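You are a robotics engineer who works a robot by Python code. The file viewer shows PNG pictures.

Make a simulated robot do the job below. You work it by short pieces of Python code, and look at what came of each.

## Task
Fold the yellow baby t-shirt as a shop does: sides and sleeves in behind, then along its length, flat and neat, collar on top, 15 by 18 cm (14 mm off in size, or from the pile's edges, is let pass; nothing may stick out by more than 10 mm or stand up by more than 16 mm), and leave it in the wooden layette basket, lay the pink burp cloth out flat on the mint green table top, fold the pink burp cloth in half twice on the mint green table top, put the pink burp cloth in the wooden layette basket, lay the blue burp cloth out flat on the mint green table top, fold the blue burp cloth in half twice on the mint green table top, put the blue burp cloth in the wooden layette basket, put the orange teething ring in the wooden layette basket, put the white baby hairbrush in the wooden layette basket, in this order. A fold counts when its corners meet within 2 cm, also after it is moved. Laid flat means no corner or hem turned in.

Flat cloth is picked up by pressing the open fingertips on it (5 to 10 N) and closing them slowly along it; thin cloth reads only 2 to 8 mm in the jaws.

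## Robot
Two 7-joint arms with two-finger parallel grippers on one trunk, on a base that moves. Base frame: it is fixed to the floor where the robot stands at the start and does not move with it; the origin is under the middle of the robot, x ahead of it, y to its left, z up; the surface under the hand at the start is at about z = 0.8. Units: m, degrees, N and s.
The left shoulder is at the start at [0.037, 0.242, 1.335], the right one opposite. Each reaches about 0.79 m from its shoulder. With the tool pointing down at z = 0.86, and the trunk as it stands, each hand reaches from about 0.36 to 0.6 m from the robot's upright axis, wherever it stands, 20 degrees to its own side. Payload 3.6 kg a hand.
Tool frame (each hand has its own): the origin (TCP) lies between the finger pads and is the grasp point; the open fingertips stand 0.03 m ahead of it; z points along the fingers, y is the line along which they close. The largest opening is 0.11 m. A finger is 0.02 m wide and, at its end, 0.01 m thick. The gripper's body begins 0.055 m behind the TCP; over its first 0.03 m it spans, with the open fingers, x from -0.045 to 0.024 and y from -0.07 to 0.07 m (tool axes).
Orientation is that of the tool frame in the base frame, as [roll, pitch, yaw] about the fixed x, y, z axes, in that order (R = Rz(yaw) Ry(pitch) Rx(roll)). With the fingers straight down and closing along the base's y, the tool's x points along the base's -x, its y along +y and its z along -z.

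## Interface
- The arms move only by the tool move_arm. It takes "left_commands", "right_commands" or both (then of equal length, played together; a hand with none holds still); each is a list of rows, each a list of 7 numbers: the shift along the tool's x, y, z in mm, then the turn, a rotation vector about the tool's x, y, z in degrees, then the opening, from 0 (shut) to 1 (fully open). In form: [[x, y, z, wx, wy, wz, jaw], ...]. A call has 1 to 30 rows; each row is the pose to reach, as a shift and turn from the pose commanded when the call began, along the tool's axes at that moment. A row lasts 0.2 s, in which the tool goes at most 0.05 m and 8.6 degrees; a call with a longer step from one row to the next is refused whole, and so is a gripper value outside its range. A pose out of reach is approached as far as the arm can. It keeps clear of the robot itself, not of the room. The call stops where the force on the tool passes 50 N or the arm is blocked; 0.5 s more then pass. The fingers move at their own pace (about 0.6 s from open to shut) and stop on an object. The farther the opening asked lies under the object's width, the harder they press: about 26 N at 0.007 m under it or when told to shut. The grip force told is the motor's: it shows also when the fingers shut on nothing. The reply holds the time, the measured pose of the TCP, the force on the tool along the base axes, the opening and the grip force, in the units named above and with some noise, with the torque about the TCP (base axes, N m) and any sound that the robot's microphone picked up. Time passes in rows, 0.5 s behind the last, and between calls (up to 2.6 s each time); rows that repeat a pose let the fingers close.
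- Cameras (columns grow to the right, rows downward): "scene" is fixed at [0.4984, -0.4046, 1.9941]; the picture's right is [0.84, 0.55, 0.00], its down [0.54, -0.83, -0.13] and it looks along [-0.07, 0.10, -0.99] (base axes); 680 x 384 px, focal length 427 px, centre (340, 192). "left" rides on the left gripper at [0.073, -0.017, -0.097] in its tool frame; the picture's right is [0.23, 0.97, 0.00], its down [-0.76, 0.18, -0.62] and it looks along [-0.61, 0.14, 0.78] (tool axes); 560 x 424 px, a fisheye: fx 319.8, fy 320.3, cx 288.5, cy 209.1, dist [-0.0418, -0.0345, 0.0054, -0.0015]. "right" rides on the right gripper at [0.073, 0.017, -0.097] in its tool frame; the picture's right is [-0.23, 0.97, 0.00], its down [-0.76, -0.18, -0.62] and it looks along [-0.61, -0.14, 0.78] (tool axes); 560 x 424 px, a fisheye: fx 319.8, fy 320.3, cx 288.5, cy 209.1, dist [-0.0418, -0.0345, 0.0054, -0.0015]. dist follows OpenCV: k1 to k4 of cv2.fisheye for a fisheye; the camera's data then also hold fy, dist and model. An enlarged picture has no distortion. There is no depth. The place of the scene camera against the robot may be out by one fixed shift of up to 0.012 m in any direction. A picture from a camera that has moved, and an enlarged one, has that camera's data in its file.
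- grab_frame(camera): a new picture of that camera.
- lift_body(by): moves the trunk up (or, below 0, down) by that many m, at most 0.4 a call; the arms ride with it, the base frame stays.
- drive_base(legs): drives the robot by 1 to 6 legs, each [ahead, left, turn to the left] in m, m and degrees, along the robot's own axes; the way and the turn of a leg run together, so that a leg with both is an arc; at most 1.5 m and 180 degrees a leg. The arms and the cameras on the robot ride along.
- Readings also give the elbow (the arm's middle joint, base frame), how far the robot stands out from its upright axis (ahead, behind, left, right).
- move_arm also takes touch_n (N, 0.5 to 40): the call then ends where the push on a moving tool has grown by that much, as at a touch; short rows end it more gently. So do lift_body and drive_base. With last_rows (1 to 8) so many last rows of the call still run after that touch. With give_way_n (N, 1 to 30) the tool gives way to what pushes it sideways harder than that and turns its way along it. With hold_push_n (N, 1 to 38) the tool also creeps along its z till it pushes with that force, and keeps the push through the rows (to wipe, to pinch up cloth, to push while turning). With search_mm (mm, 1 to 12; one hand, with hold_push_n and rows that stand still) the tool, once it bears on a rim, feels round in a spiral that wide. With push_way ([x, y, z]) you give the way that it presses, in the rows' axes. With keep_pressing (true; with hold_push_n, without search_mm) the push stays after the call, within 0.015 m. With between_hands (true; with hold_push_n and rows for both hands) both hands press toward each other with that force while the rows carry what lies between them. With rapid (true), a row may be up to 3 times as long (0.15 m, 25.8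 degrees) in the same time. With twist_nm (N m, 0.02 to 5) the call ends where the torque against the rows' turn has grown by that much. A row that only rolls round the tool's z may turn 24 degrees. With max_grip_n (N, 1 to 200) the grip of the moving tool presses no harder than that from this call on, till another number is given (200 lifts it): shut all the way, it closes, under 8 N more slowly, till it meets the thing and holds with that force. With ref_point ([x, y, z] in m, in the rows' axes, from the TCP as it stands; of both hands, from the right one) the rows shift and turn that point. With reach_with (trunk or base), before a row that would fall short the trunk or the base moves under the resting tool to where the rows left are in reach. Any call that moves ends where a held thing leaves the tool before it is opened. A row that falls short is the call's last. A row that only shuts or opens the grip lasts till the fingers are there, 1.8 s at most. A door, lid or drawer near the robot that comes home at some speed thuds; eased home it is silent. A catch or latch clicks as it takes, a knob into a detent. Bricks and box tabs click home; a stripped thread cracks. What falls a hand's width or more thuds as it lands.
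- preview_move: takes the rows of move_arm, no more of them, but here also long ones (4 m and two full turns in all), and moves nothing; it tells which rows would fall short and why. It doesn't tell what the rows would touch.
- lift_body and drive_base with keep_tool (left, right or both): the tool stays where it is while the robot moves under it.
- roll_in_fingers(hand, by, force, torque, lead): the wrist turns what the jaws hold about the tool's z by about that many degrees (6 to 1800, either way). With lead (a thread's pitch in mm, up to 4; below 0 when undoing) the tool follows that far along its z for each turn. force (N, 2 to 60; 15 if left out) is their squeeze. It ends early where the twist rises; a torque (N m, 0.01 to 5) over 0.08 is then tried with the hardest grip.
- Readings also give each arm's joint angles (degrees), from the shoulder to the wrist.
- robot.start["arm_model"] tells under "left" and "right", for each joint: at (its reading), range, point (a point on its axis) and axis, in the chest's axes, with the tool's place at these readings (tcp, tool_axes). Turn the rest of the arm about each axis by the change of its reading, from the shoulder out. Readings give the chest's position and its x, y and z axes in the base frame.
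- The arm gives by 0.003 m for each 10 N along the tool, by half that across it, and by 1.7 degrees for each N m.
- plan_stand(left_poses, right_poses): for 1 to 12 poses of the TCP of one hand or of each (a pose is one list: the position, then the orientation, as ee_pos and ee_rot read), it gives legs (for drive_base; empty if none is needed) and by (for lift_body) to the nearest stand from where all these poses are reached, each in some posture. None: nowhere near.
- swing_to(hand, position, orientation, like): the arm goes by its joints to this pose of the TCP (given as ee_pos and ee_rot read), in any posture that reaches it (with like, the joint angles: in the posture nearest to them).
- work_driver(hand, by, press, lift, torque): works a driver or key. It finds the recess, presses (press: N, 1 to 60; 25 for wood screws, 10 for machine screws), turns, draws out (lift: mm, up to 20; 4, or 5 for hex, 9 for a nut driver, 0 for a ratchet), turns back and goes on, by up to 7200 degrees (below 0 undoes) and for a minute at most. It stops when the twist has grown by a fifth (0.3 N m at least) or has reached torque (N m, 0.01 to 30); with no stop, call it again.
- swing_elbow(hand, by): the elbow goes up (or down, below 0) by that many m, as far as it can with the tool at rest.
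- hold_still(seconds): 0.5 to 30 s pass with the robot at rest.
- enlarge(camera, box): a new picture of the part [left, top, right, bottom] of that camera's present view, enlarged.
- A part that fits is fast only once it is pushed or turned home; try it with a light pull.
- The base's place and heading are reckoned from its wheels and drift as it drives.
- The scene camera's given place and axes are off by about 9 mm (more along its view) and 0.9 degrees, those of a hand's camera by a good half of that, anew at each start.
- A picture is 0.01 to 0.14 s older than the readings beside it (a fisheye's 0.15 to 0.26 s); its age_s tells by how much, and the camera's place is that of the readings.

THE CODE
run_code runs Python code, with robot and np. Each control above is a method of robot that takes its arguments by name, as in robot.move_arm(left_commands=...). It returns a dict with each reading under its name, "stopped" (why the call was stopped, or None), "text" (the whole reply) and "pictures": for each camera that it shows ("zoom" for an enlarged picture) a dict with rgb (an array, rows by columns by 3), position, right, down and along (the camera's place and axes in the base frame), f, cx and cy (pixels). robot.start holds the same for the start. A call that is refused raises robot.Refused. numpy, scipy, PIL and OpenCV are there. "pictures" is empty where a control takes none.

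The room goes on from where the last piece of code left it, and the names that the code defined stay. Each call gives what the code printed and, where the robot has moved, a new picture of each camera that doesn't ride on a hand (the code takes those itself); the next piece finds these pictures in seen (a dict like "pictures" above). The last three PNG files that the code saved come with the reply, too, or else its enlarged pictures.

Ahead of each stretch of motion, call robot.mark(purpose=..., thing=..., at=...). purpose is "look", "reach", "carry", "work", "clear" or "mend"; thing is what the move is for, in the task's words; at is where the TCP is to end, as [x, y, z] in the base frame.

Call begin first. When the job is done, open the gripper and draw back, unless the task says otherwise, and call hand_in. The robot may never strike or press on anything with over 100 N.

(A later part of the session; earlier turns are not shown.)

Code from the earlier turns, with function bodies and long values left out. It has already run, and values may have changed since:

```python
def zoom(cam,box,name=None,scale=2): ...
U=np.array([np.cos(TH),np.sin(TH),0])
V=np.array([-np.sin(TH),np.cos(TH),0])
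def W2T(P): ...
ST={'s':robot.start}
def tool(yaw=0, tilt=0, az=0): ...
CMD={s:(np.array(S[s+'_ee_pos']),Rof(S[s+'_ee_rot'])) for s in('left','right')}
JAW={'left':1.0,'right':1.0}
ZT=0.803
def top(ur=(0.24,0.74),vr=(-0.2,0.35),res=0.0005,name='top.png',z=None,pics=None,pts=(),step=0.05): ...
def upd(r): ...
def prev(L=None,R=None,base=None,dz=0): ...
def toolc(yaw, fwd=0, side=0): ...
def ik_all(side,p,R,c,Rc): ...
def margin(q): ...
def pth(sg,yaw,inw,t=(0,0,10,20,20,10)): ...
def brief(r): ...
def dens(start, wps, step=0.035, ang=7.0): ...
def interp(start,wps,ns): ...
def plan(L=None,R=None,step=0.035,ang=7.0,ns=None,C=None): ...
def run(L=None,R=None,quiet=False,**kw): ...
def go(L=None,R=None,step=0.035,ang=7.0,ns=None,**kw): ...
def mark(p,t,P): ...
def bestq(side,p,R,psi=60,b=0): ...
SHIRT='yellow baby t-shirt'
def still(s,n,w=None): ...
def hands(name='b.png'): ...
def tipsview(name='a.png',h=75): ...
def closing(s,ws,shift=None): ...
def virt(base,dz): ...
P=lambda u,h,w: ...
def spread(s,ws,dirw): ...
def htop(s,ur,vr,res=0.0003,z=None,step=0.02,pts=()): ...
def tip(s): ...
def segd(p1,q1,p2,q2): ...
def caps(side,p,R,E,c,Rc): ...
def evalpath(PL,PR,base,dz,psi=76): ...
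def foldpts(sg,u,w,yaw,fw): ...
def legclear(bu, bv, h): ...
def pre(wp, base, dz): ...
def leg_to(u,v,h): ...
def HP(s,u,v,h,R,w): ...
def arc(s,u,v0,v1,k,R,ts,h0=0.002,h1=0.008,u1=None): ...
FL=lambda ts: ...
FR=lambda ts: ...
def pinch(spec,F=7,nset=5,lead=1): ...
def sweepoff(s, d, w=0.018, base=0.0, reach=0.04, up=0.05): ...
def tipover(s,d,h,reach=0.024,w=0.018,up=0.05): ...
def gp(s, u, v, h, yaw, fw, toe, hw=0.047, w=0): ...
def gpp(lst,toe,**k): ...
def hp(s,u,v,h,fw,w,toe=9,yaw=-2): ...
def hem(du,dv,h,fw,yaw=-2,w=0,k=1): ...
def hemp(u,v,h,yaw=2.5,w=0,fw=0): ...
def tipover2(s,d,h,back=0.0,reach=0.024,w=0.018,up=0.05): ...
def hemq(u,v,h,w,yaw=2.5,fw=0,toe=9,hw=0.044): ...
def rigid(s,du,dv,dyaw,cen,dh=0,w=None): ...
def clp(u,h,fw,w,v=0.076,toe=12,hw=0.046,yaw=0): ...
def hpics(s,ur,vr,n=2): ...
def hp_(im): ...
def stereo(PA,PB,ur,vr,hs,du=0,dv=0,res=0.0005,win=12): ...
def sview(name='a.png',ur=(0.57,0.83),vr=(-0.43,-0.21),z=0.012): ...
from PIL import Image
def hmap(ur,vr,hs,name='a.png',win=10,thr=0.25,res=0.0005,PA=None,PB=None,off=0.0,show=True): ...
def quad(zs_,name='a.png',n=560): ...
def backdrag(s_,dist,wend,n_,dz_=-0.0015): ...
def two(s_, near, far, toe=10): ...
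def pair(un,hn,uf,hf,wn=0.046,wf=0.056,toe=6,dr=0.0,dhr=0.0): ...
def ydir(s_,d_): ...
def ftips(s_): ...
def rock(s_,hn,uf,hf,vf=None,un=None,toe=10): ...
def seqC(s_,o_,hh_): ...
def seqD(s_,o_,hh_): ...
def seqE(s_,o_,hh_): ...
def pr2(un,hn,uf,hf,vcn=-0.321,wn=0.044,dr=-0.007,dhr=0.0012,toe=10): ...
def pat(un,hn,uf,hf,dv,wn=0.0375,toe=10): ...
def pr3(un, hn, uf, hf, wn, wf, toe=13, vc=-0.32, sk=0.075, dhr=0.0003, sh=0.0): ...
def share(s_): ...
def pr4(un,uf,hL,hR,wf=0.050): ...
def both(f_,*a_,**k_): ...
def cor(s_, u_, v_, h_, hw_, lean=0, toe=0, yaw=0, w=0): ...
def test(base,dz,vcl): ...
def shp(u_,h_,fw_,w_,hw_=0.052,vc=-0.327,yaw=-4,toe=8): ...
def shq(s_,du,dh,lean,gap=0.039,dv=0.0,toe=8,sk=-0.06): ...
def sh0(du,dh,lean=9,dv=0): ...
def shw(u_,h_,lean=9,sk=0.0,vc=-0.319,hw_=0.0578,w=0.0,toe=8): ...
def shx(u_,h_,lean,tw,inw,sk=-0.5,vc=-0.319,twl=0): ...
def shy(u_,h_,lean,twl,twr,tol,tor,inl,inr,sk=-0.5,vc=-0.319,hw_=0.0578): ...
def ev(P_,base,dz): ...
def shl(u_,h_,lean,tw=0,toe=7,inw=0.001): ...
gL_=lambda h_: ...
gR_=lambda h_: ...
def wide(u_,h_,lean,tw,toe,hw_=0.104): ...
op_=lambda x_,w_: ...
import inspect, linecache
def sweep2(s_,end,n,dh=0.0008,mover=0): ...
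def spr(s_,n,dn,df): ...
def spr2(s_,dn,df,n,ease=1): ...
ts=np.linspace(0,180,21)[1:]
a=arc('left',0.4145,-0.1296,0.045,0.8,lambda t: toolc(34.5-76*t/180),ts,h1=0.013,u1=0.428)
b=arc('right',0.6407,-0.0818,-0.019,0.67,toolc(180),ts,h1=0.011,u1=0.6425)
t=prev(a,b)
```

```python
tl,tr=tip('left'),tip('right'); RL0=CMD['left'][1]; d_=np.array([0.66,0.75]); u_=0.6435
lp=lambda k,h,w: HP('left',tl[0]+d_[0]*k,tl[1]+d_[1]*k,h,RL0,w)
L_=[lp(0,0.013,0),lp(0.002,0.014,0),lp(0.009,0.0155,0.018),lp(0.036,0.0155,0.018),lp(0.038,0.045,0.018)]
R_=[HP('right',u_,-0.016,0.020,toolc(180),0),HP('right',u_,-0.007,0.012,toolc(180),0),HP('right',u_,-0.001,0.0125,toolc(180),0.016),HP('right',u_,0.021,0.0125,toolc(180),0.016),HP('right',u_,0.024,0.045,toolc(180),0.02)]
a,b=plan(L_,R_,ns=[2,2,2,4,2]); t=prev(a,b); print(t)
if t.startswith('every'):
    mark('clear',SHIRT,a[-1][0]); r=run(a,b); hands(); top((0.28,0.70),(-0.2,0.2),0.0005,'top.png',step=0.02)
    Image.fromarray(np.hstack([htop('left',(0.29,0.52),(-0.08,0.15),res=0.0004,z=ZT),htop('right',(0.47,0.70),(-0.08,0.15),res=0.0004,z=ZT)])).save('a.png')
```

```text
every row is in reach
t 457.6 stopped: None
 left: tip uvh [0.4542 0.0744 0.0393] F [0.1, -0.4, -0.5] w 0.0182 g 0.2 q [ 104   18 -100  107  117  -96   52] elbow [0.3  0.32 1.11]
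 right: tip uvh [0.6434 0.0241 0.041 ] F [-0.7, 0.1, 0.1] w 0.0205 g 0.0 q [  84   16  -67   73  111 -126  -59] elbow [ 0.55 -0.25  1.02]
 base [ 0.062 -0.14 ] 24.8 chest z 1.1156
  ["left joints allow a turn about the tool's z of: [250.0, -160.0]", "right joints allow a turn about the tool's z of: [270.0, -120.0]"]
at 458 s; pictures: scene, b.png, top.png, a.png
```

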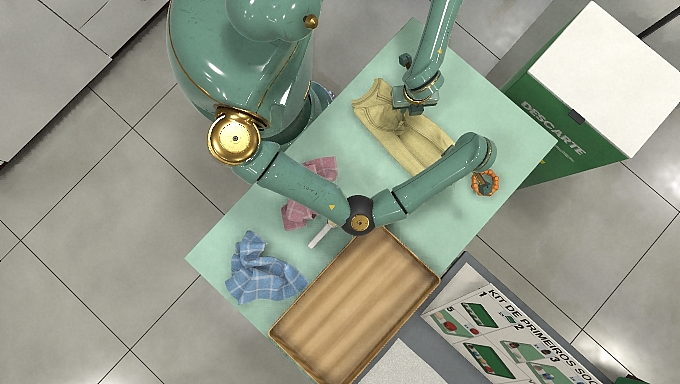

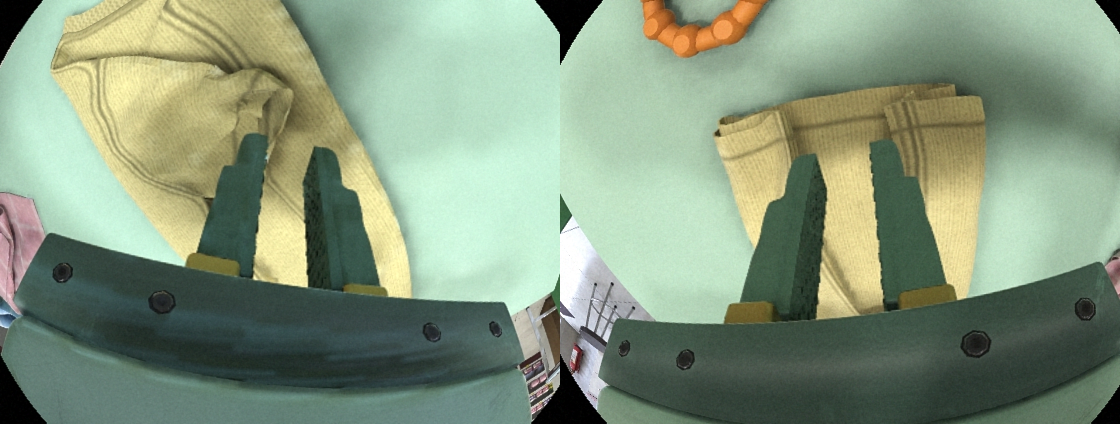

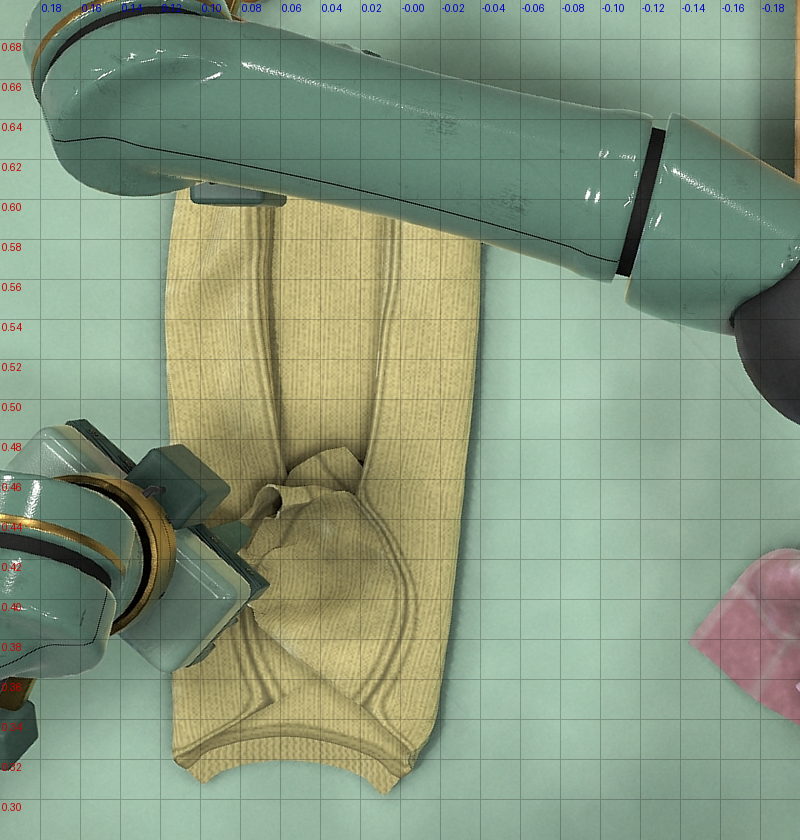

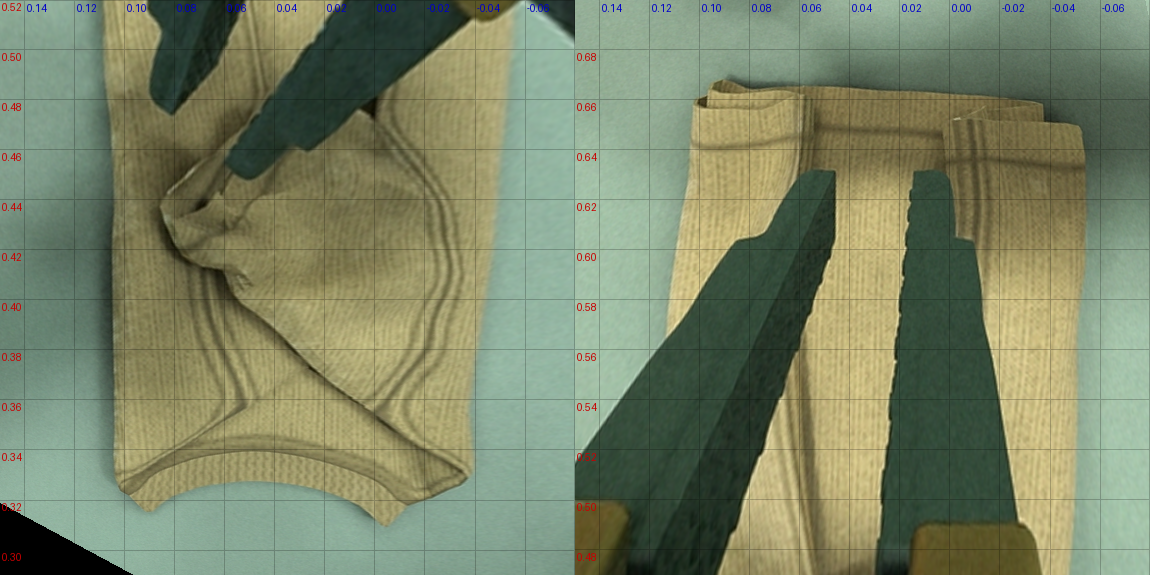

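```python
dS=np.array([0.60,0.80]); azS=np.degrees(np.arctan2(dS[1],dS[0]))
RS=tool(-37,2.2,azS)
L=[HP('left',0.410,0.016,0.035,RS,0.004),HP('left',0.410,0.016,0.009,RS,0.004)]
a,_=plan(L,ns=[3,2]); t=prev(a); print(t)
if t.startswith('every'):
    mark('work',SHIRT,a[-1][0]); r=run(a,quiet=True)
    r=run(still('left',5),hold_push_n=4.5,quiet=True); z0=zoom('left',[168,30,408,270])
    r=run(spread('left',list(np.linspace(0.012,0.074,9)),dS[0]*U+dS[1]*V),hold_push_n=4.5); z1=zoom('left',[168,30,408,270]); quad([z0,z1],'a.png',560)
    top((0.28,0.70),(-0.2,0.2),0.0005,'top.png',step=0.02)
```

```text
every row is in reach
t 462.6 stopped: None
 left: tip uvh [0.4299 0.0433 0.0016] F [-0.8, -1.0, 3.8] w 0.0737 g 0.1 q [ 101   14 -104  110  110  -93   64] elbow [0.31 0.3  1.09]
 right: tip uvh [0.6432 0.0239 0.041 ] F [-0.8, -0.4, 0.3] w 0.0205 g 0.1 q [  84   16  -67   74  112 -126  -59] elbow [ 0.55 -0.25  1.02]
 base [ 0.062 -0.14 ] 24.8 chest z 1.1149
  ["left joints allow a turn about the tool's z of: [250.0, -150.0]"]
at 463 s; pictures: scene, a.png, top.png
```

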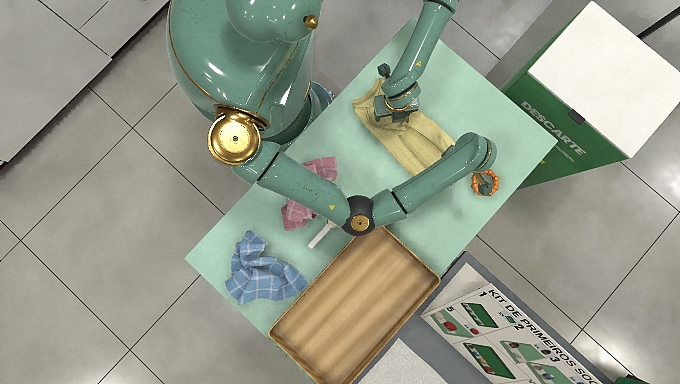

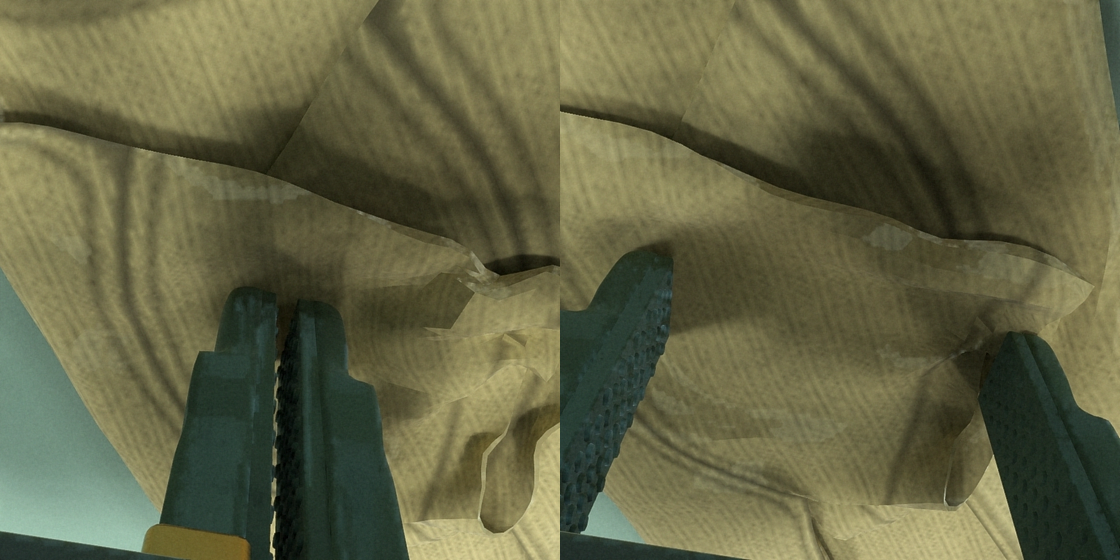

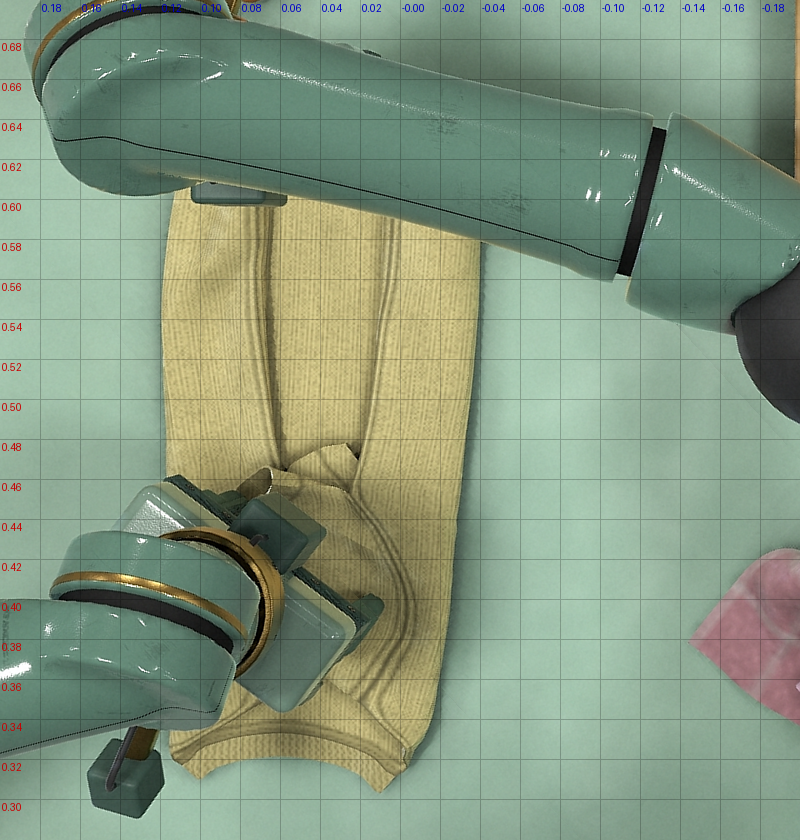

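```python
def hemarc(u0,v0,u1,v1,ts,k=0.92,h0=0.003,h1=0.02,f0=-5,f1=-15,yaw0=-3,yaw1=-3,toe=9,hw=0.051):
    out=[]
    for t in ts:
        x=(1-np.cos(np.radians(t)))/2; s_=np.sin(np.radians(t))
        out.append(both(gp,u0+(u1-u0)*x,v0+(v1-v0)*x,h0+(h1-h0)*t/180+k*abs(u1-u0)/2*s_,yaw0+(yaw1-yaw0)*t/180,f0+(f1-f0)*t/180+12*s_,toe,hw=hw))
    return out
Pp=[both(gp,0.654,0.028,0.004,-3,-5,9,hw=0.051)]+hemarc(0.641,0.028,0.362,0.047,range(0,181,20),f1=0)+[both(gp,0.335,0.047,0.016,-3,0,9,hw=0.051)]
for bu in(-0.02,-0.005,0.01,0.025):
    for dz in(-0.03,0,0.03,0.06):
        print(bu,dz,ev(Pp,(bu,0.055,-3),dz))
```

```text
-0.02 -0.03 (-99.0, 0.0, 0.0, 0.0)
-0.02 0 (-99.0, 0.0, 0.0, 0.0)
-0.02 0.03 (-99.0, 0.0, 0.0, 0.0)
-0.02 0.06 (-99.0, 0.0, 0.0, 0.0)
-0.005 -0.03 (7.0, 0.037, 32.0, 0.05)
-0.005 0 (-99.0, 0.0, 0.0, 0.0)
-0.005 0.03 (-99.0, 0.0, 0.0, 0.0)
-0.005 0.06 (-99.0, 0.0, 0.0, 0.0)
0.01 -0.03 (5.0, 0.037, 44.0, 0.036)
0.01 0 (8.0, 0.037, 35.0, 0.047)
0.01 0.03 (11.0, 0.037, 15.0, 0.058)
0.01 0.06 (-99.0, 0.0, 0.0, 0.0)
0.025 -0.03 (2.0, 0.037, 53.0, 0.022)
0.025 0 (5.0, 0.037, 46.0, 0.033)
0.025 0.03 (9.0, 0.037, 36.0, 0.044)
0.025 0.06 (13.0, 0.037, 15.0, 0.053)
at 463 s; pictures: none, as the robot has not moved
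```

```python
B3=(0.012,0.055,-3); dz=0.0
C_,_,_=virt(B3,dz); 
gL,gR=both(gp,0.635,0.028,0.05,-3,0,9,hw=0.053,w=0.028)
a,b=plan([x[0] for x in [Pp[0]]+Pp[1:]],[x[1] for x in [Pp[0]]+Pp[1:]],C=C_,step=0.08,ang=20); print(len(a),prev(a[:30],b[:30],B3,dz))
tl=tip('left')
L=[HP('left',tl[0],tl[1],0.045,CMD['left'][1],0.07),pre(gL,B3,dz)]; R=[(CMD['right'][0],CMD['right'][1],JAW['right']),pre(gR,B3,dz)]
print(W2T(L[1][0]),W2T(R[1][0]),legclear(*B3))
a,b=plan(L,R,step=0.035,ang=7.5); t=prev(a,b); print(len(a),t,evalpath(a,b,None,0))
```

```text
15 every row is in reach
[0.601  0.1792 0.8778] [0.6494 0.0744 0.8791] 0.08722206292757609
11 every row is in reach (32, np.float64(0.033), 62, np.float64(0.113))
at 463 s; pictures: scene
```

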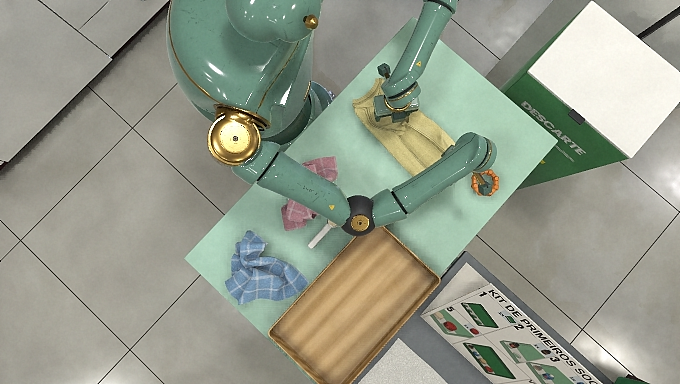

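```python
mark('reach',SHIRT,gL[0]); r=run(a,b,quiet=True)
r=upd(robot.drive_base(legs=[leg_to(*B3)])); brief(r)
hands(); top((0.28,0.72),(-0.15,0.22),0.0005,'top.png',step=0.02)
Image.fromarray(np.hstack([htop(s,(0.46,0.70),(-0.08,0.14),res=0.0004,z=ZT) for s in('left','right')])).save('a.png')
```

```text
t 467.3 stopped: None
 left: tip uvh [0.6367 0.0886 0.0447] F [0.0, -0.2, -0.4] w 0.0276 g 0.2 q [  95   14  -85   63  118 -100  -11] elbow [0.43 0.33 1.07]
 right: tip uvh [ 0.6314 -0.0176  0.0462] F [-0.6, -0.1, 0.8] w 0.0265 g 0.0 q [  88   11  -70   62  111 -111   -7] elbow [ 0.4  -0.23  1.04]
 base [0.015 0.059] -2.6 chest z 1.1148
at 467 s; pictures: scene, b.png, top.png, a.png
```

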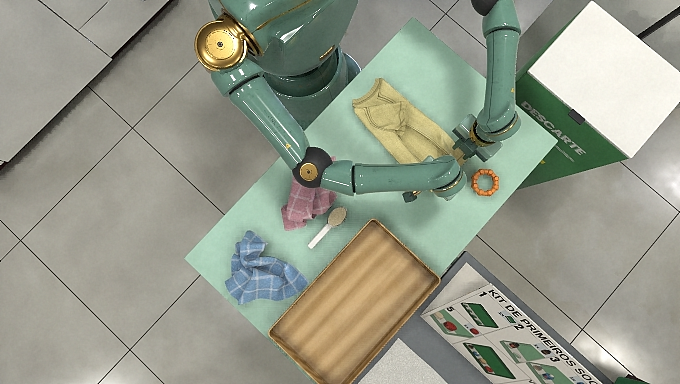

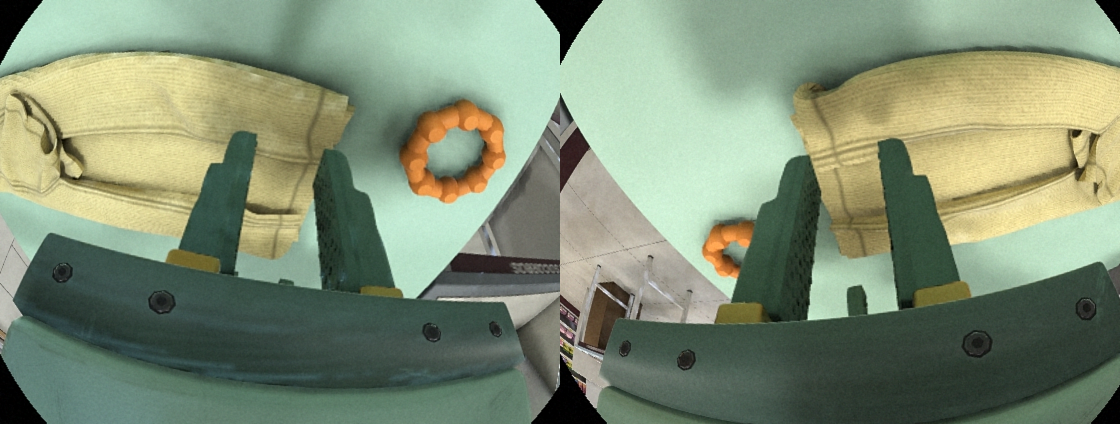

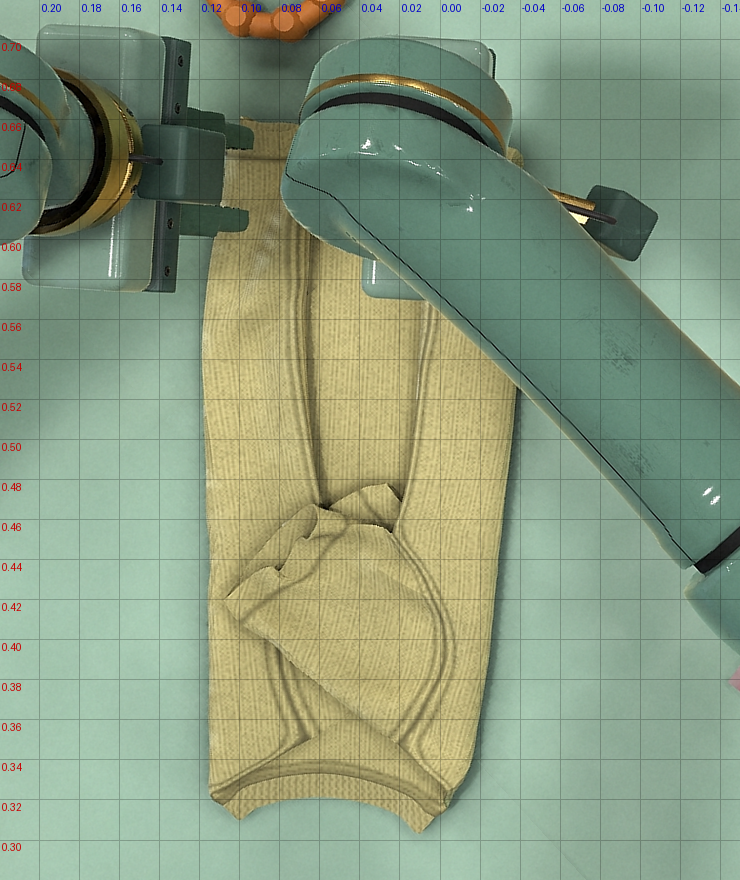

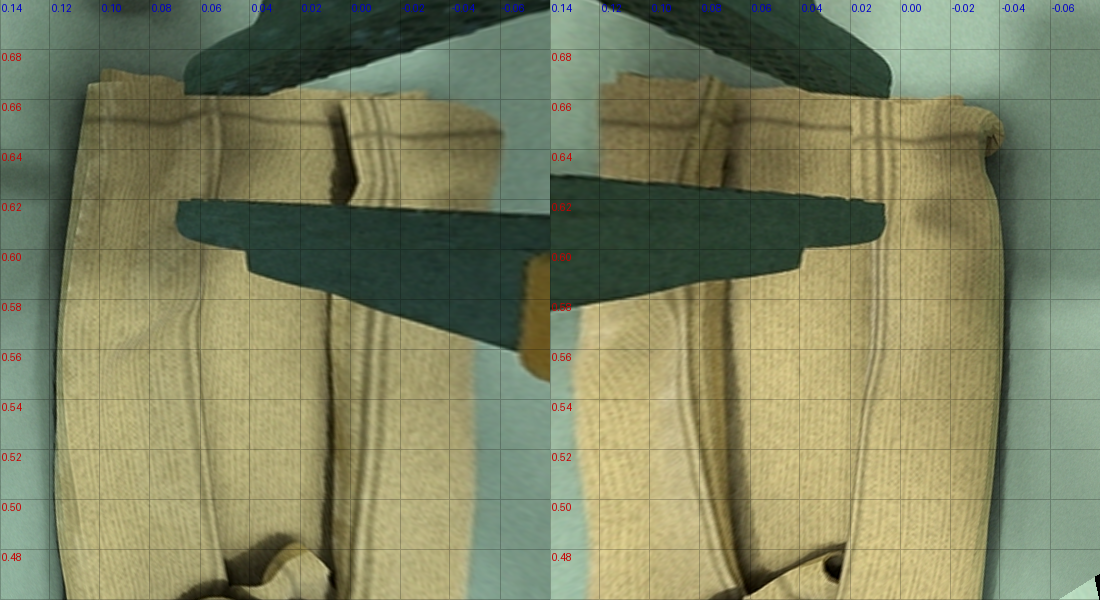

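```python
def hp(s,u,v,h,fw,w,toe=9,yaw=-3): return gp(s,u,v,h,yaw,fw,toe,hw=0,w=w)
L=[hp('left',0.6615,0.083,0.028,-4,0.028),hp('left',0.6615,0.083,0.008,-4,0.028)]
R=[hp('right',0.653,-0.014,0.028,-4,0.028),hp('right',0.653,-0.014,0.008,-4,0.028)]
a,b=plan(L,R,ns=[2,2]); t=prev(a,b); print(t,evalpath(a,b,None,0))
if t.startswith('every'):
    mark('reach',SHIRT,a[-1][0]); r=run(a,b); z0=tipsview(h=100)
```

```text
every row is in reach (25, np.float64(0.032), 37, np.float64(0.345))
t 469.5 stopped: None
 left: tip uvh [0.6616 0.0828 0.0035] F [-0.3, -0.1, -0.2] w 0.0277 g 0.0 q [  92    3  -83   37  118 -100  -26] elbow [0.43 0.27 1.05]
 right: tip uvh [ 0.6523 -0.0139  0.005 ] F [-0.6, 0.2, 1.0] w 0.0265 g 0.1 q [  87    1  -68   38  108 -107  -20] elbow [ 0.41 -0.18  1.04]
 base [0.015 0.06 ] -2.6 chest z 1.1149
  ["left joints allow a turn about the tool's z of: [150.0, -210.0]", "right joints allow a turn about the tool's z of: [200.0, -150.0]"]
at 470 s; pictures: scene, a.png
```

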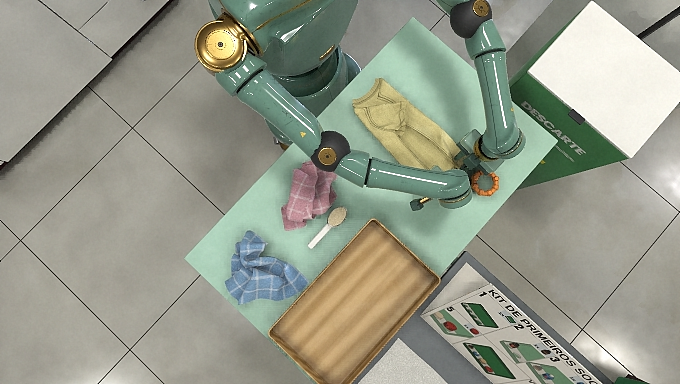

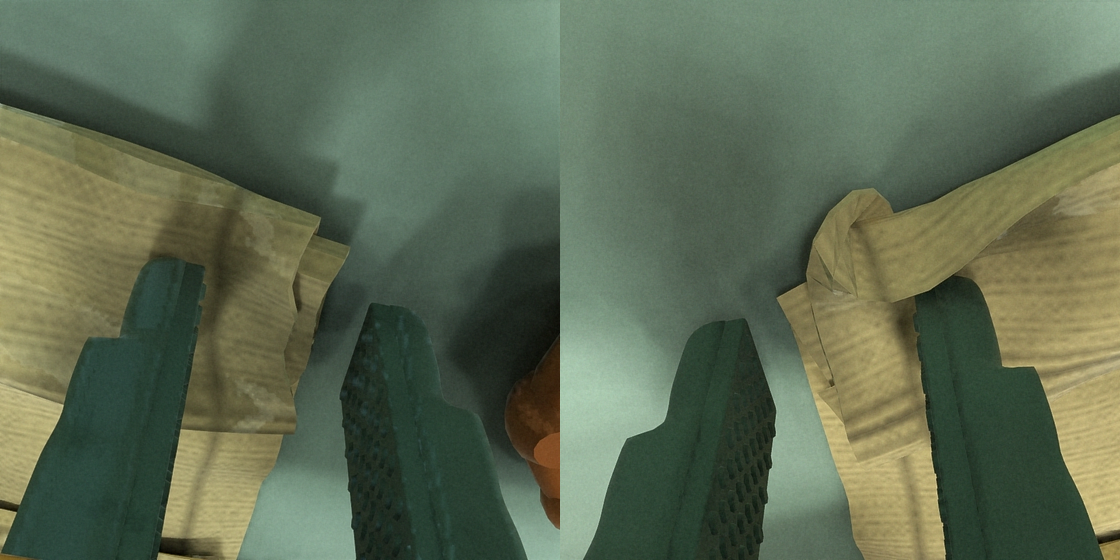

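```python
JAW['left']=JAW['right']=0.028/0.11
r=pinch({'left':-U,'right':-U},nset=6); z1=tipsview(h=100)
```

```text
t 476.9 stopped: None
 left: tip uvh [ 0.6486  0.0816 -0.0009] F [0.8, -1.3, 7.3] w 0.0042 g 8.9 q [ 90   6 -83  46 117 -99 -21] elbow [0.43 0.29 1.05]
 right: tip uvh [ 0.6394 -0.012   0.0008] F [0.4, 0.4, 6.9] w 0.0041 g 6.6 q [  85    4  -69   46  108 -108  -16] elbow [ 0.4  -0.2   1.03]
 base [0.015 0.06 ] -2.6 chest z 1.115
  ["left joints allow a turn about the tool's z of: [150.0, -210.0]", "right joints allow a turn about the tool's z of: [190.0, -150.0]"]
at 477 s; pictures: scene, a.png
```

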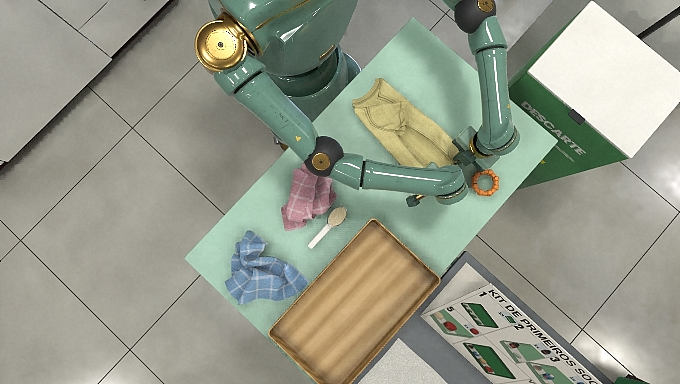

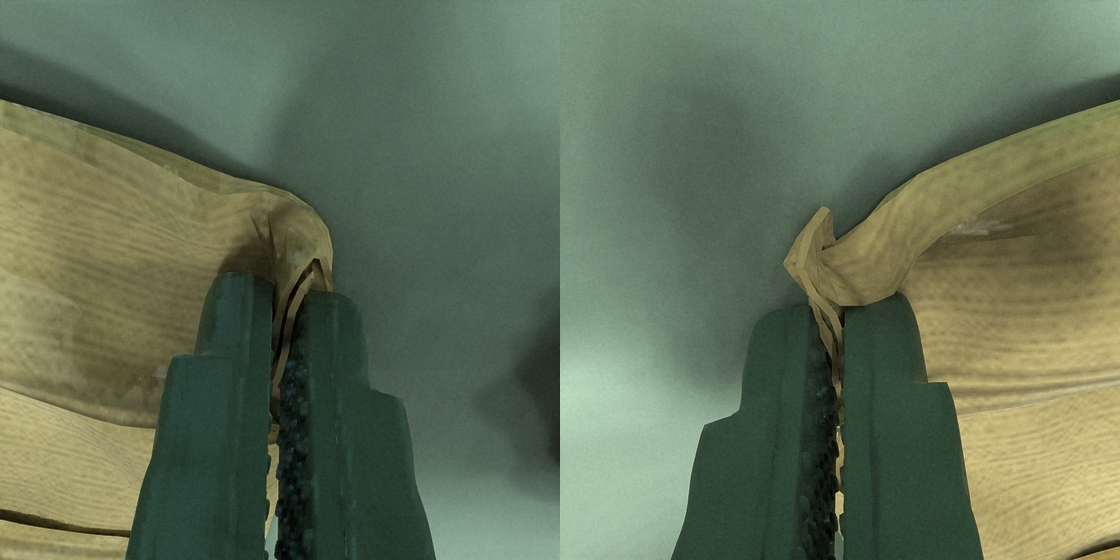

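```python
tl,tr=tip('left'),tip('right'); S0={'left':tl,'right':tr}; S1={'left':(0.371,0.0925),'right':(0.365,-0.0012)}
def hemarc2(s_,ts,k=0.92,h0=0.004,h1=0.017):
    out=[]; p0=S0[s_]; p1=S1[s_]
    for t in ts:
        x=(1-np.cos(np.radians(t)))/2; sn=np.sin(np.radians(t))
        out.append(hp(s_,p0[0]+(p1[0]-p0[0])*x,p0[1]+(p1[1]-p0[1])*x,h0+(h1-h0)*t/180+k*(p0[0]-p1[0])/2*sn,-4+4*t/180+10*sn,0))
    return out
ts=np.r_[3,np.linspace(9,168,24)]
a,b=hemarc2('left',ts),hemarc2('right',ts); t=prev(a,b); print(t,evalpath(a,b,None,0))
if t.startswith('every'):
    mark('work',SHIRT,hemarc2('left',[180])[0][0]); r=run(a,b); hands(); top((0.26,0.60),(-0.12,0.2),0.0005,'top.png',step=0.02)
    Image.fromarray(np.hstack([htop(s,(0.28,0.54),(-0.06,0.14),res=0.0004,z=ZT) for s in('left','right')])).save('a.png')
```

```text
every row is in reach (13, np.float64(0.029), 46, np.float64(0.072))
t 482.3 stopped: None
 left: tip uvh [0.3734 0.0929 0.0356] F [0.2, -0.3, -0.3] w 0.0038 g 8.7 q [ 96  30 -96 131 105 -94  40] elbow [0.41 0.41 1.08]
 right: tip uvh [ 0.3677 -0.0016  0.0366] F [-0.7, -0.2, 1.2] w 0.0031 g 4.0 q [  85   28  -85  131  107 -108   46] elbow [ 0.37 -0.32  1.03]
 base [0.015 0.06 ] -2.6 chest z 1.1143
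  ["left joints allow a turn about the tool's z of: [220.0, -130.0]", "right joints allow a turn about the tool's z of: [130.0, -240.0]"]
at 485 s; pictures: scene, b.png, top.png, a.png
```

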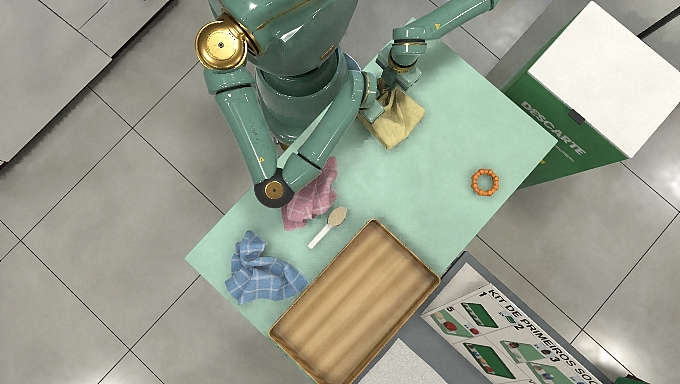

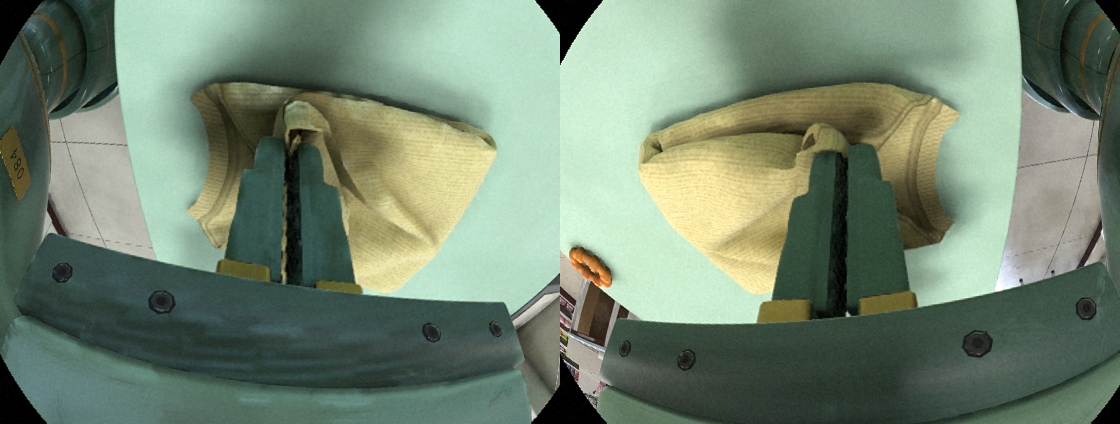

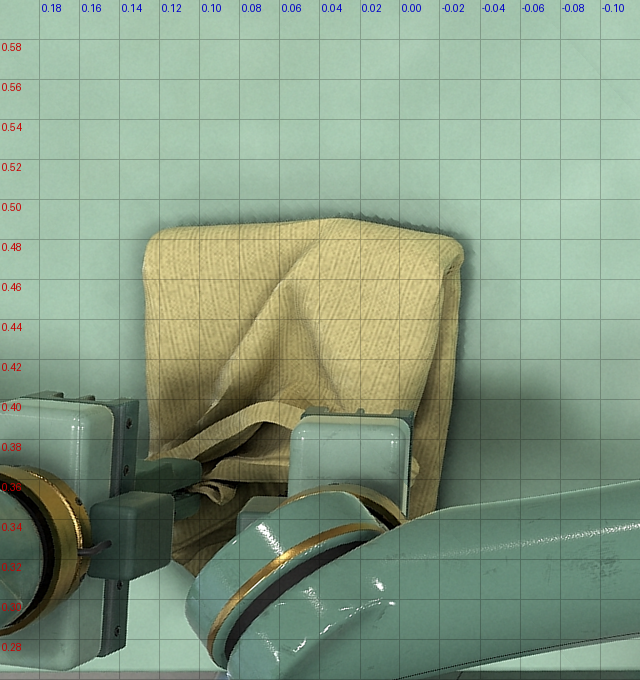

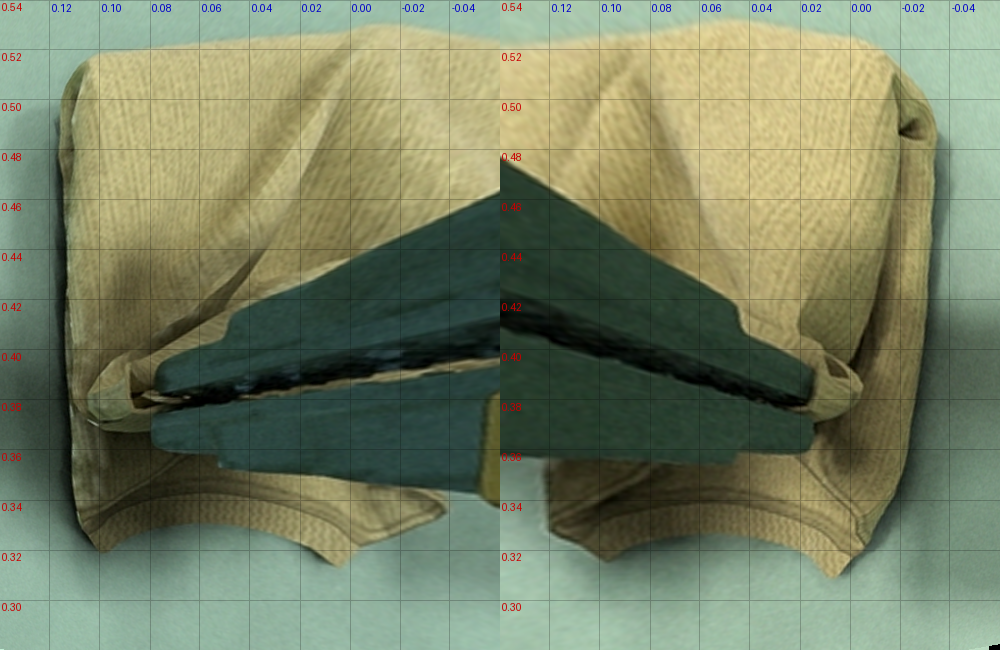

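```python
L=[hp('left',0.366,0.0925,0.028,0,0),hp('left',0.362,0.0925,0.016,0,0)]; R=[hp('right',0.359,-0.0025,0.028,0,0),hp('right',0.355,-0.0035,0.016,0,0)]
a,b=plan(L,R,ns=[2,2]); t=prev(a,b); print(t)
if t.startswith('every'):
    r=run(a,b); top((0.26,0.60),(-0.12,0.2),0.0005,'top.png',step=0.02)
    Image.fromarray(np.hstack([htop(s,(0.28,0.54),(-0.06,0.14),res=0.0004,z=ZT) for s in('left','right')])).save('a.png'); tipsview('b.png',h=110)
```

```text
every row is in reach
t 489.1 stopped: None
 left: tip uvh [0.3629 0.0923 0.0115] F [0.2, -0.4, 0.8] w 0.004 g 8.6 q [ 93  29 -98 131 101 -93  41] elbow [0.41 0.41 1.06]
 right: tip uvh [ 0.3548 -0.0031  0.0127] F [-0.6, 0.0, 1.3] w 0.0031 g 4.0 q [  81   29  -86  131  104 -107   44] elbow [ 0.36 -0.33  1.01]
 base [0.015 0.06 ] -2.6 chest z 1.1143
  ["left joints allow a turn about the tool's z of: [220.0, -130.0]", "right joints allow a turn about the tool's z of: [130.0, -240.0]"]
at 489 s; pictures: scene, top.png, a.png, b.png
```

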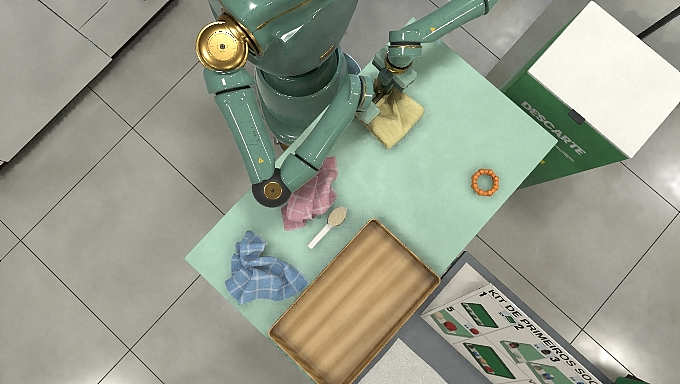

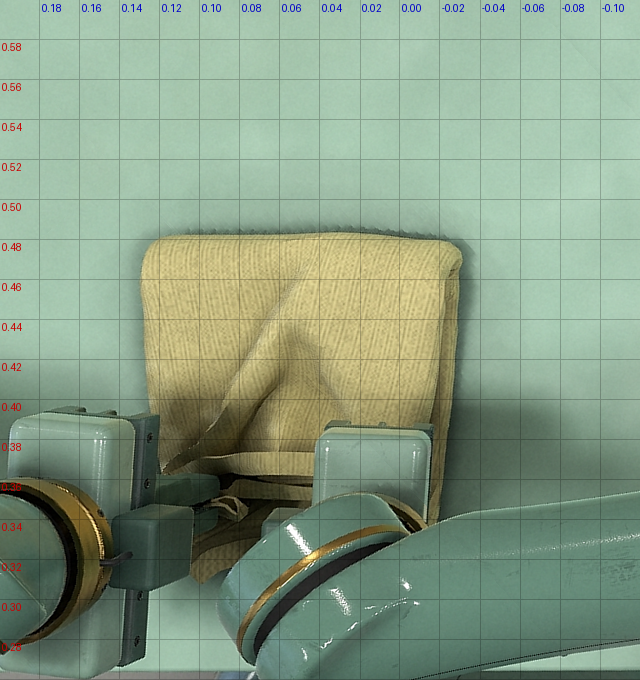

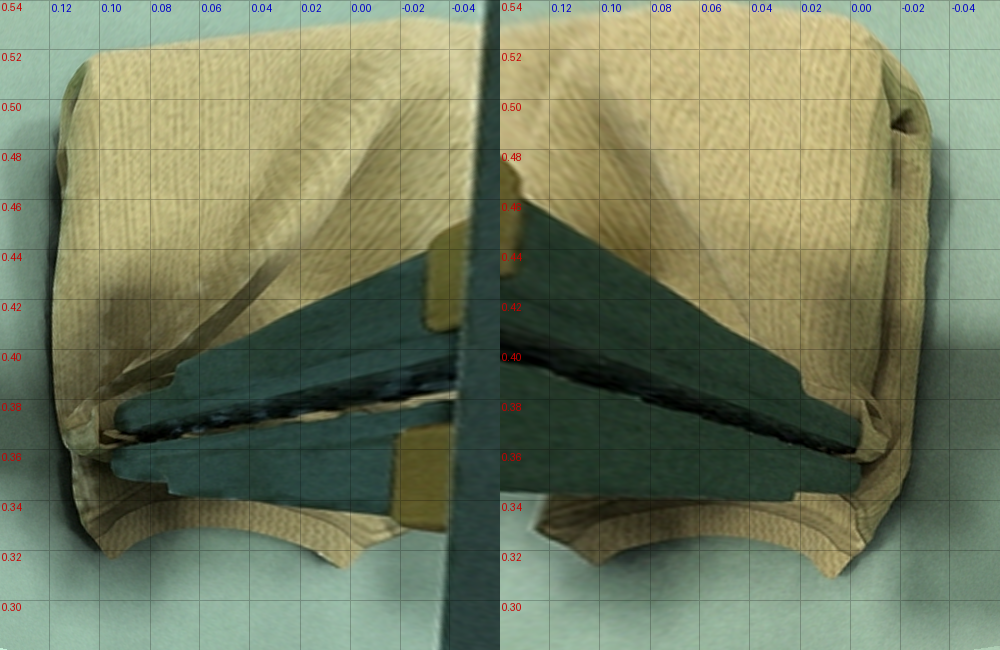

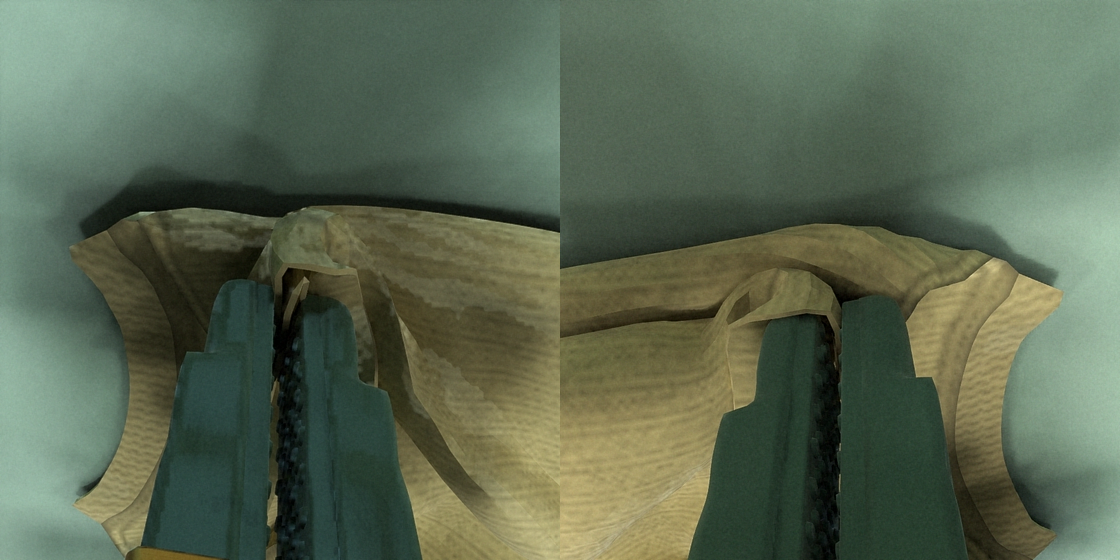

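```python
L=tipover2('left',(-1,0.05),0.018,reach=0.022); R=tipover2('right',(-1,0.05),0.018,reach=0.022)
a,b=plan(L,R,ns=[2,4,2]); t=prev(a,b); print(t)
if t.startswith('every'):
    mark('clear',SHIRT,a[-1][0]); r=run(a,b,quiet=True)
    zs=[zoom('left',[230,30,530,280]),zoom('right',[50,30,350,280])]; quad(zs,'b.png',560)
    a,b=plan([hp('left',0.402,0.088,0.045,0,0.004,toe=10)],[hp('right',0.396,0.000,0.045,0,0.004,toe=10)],ns=[3]); mark('work',SHIRT,a[-1][0]); run(a,b)
    top((0.26,0.60),(-0.12,0.2),0.0005,'top.png',step=0.02)
    Image.fromarray(np.hstack([htop(s,(0.28,0.54),(-0.06,0.14),res=0.0004,z=ZT+0.005) for s in('left','right')])).save('a.png')
```

```text
every row is in reach
t 492.5 stopped: None
 left: tip uvh [0.4025 0.0882 0.0401] F [0.1, -0.3, -0.3] w 0.0038 g 0.1 q [ 96  30 -94 124 109 -92  32] elbow [0.41 0.41 1.08]
 right: tip uvh [ 0.3964 -0.0003  0.0411] F [-1.0, 0.1, 1.0] w 0.0042 g 0.0 q [  84   29  -81  124  110 -108   38] elbow [ 0.37 -0.32  1.02]
 base [0.015 0.06 ] -2.6 chest z 1.1154
  ["left joints allow a turn about the tool's z of: [230.0, -150.0]", "right joints allow a turn about the tool's z of: [140.0, -230.0]"]
at 493 s; pictures: scene, b.png, top.png, a.png
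```

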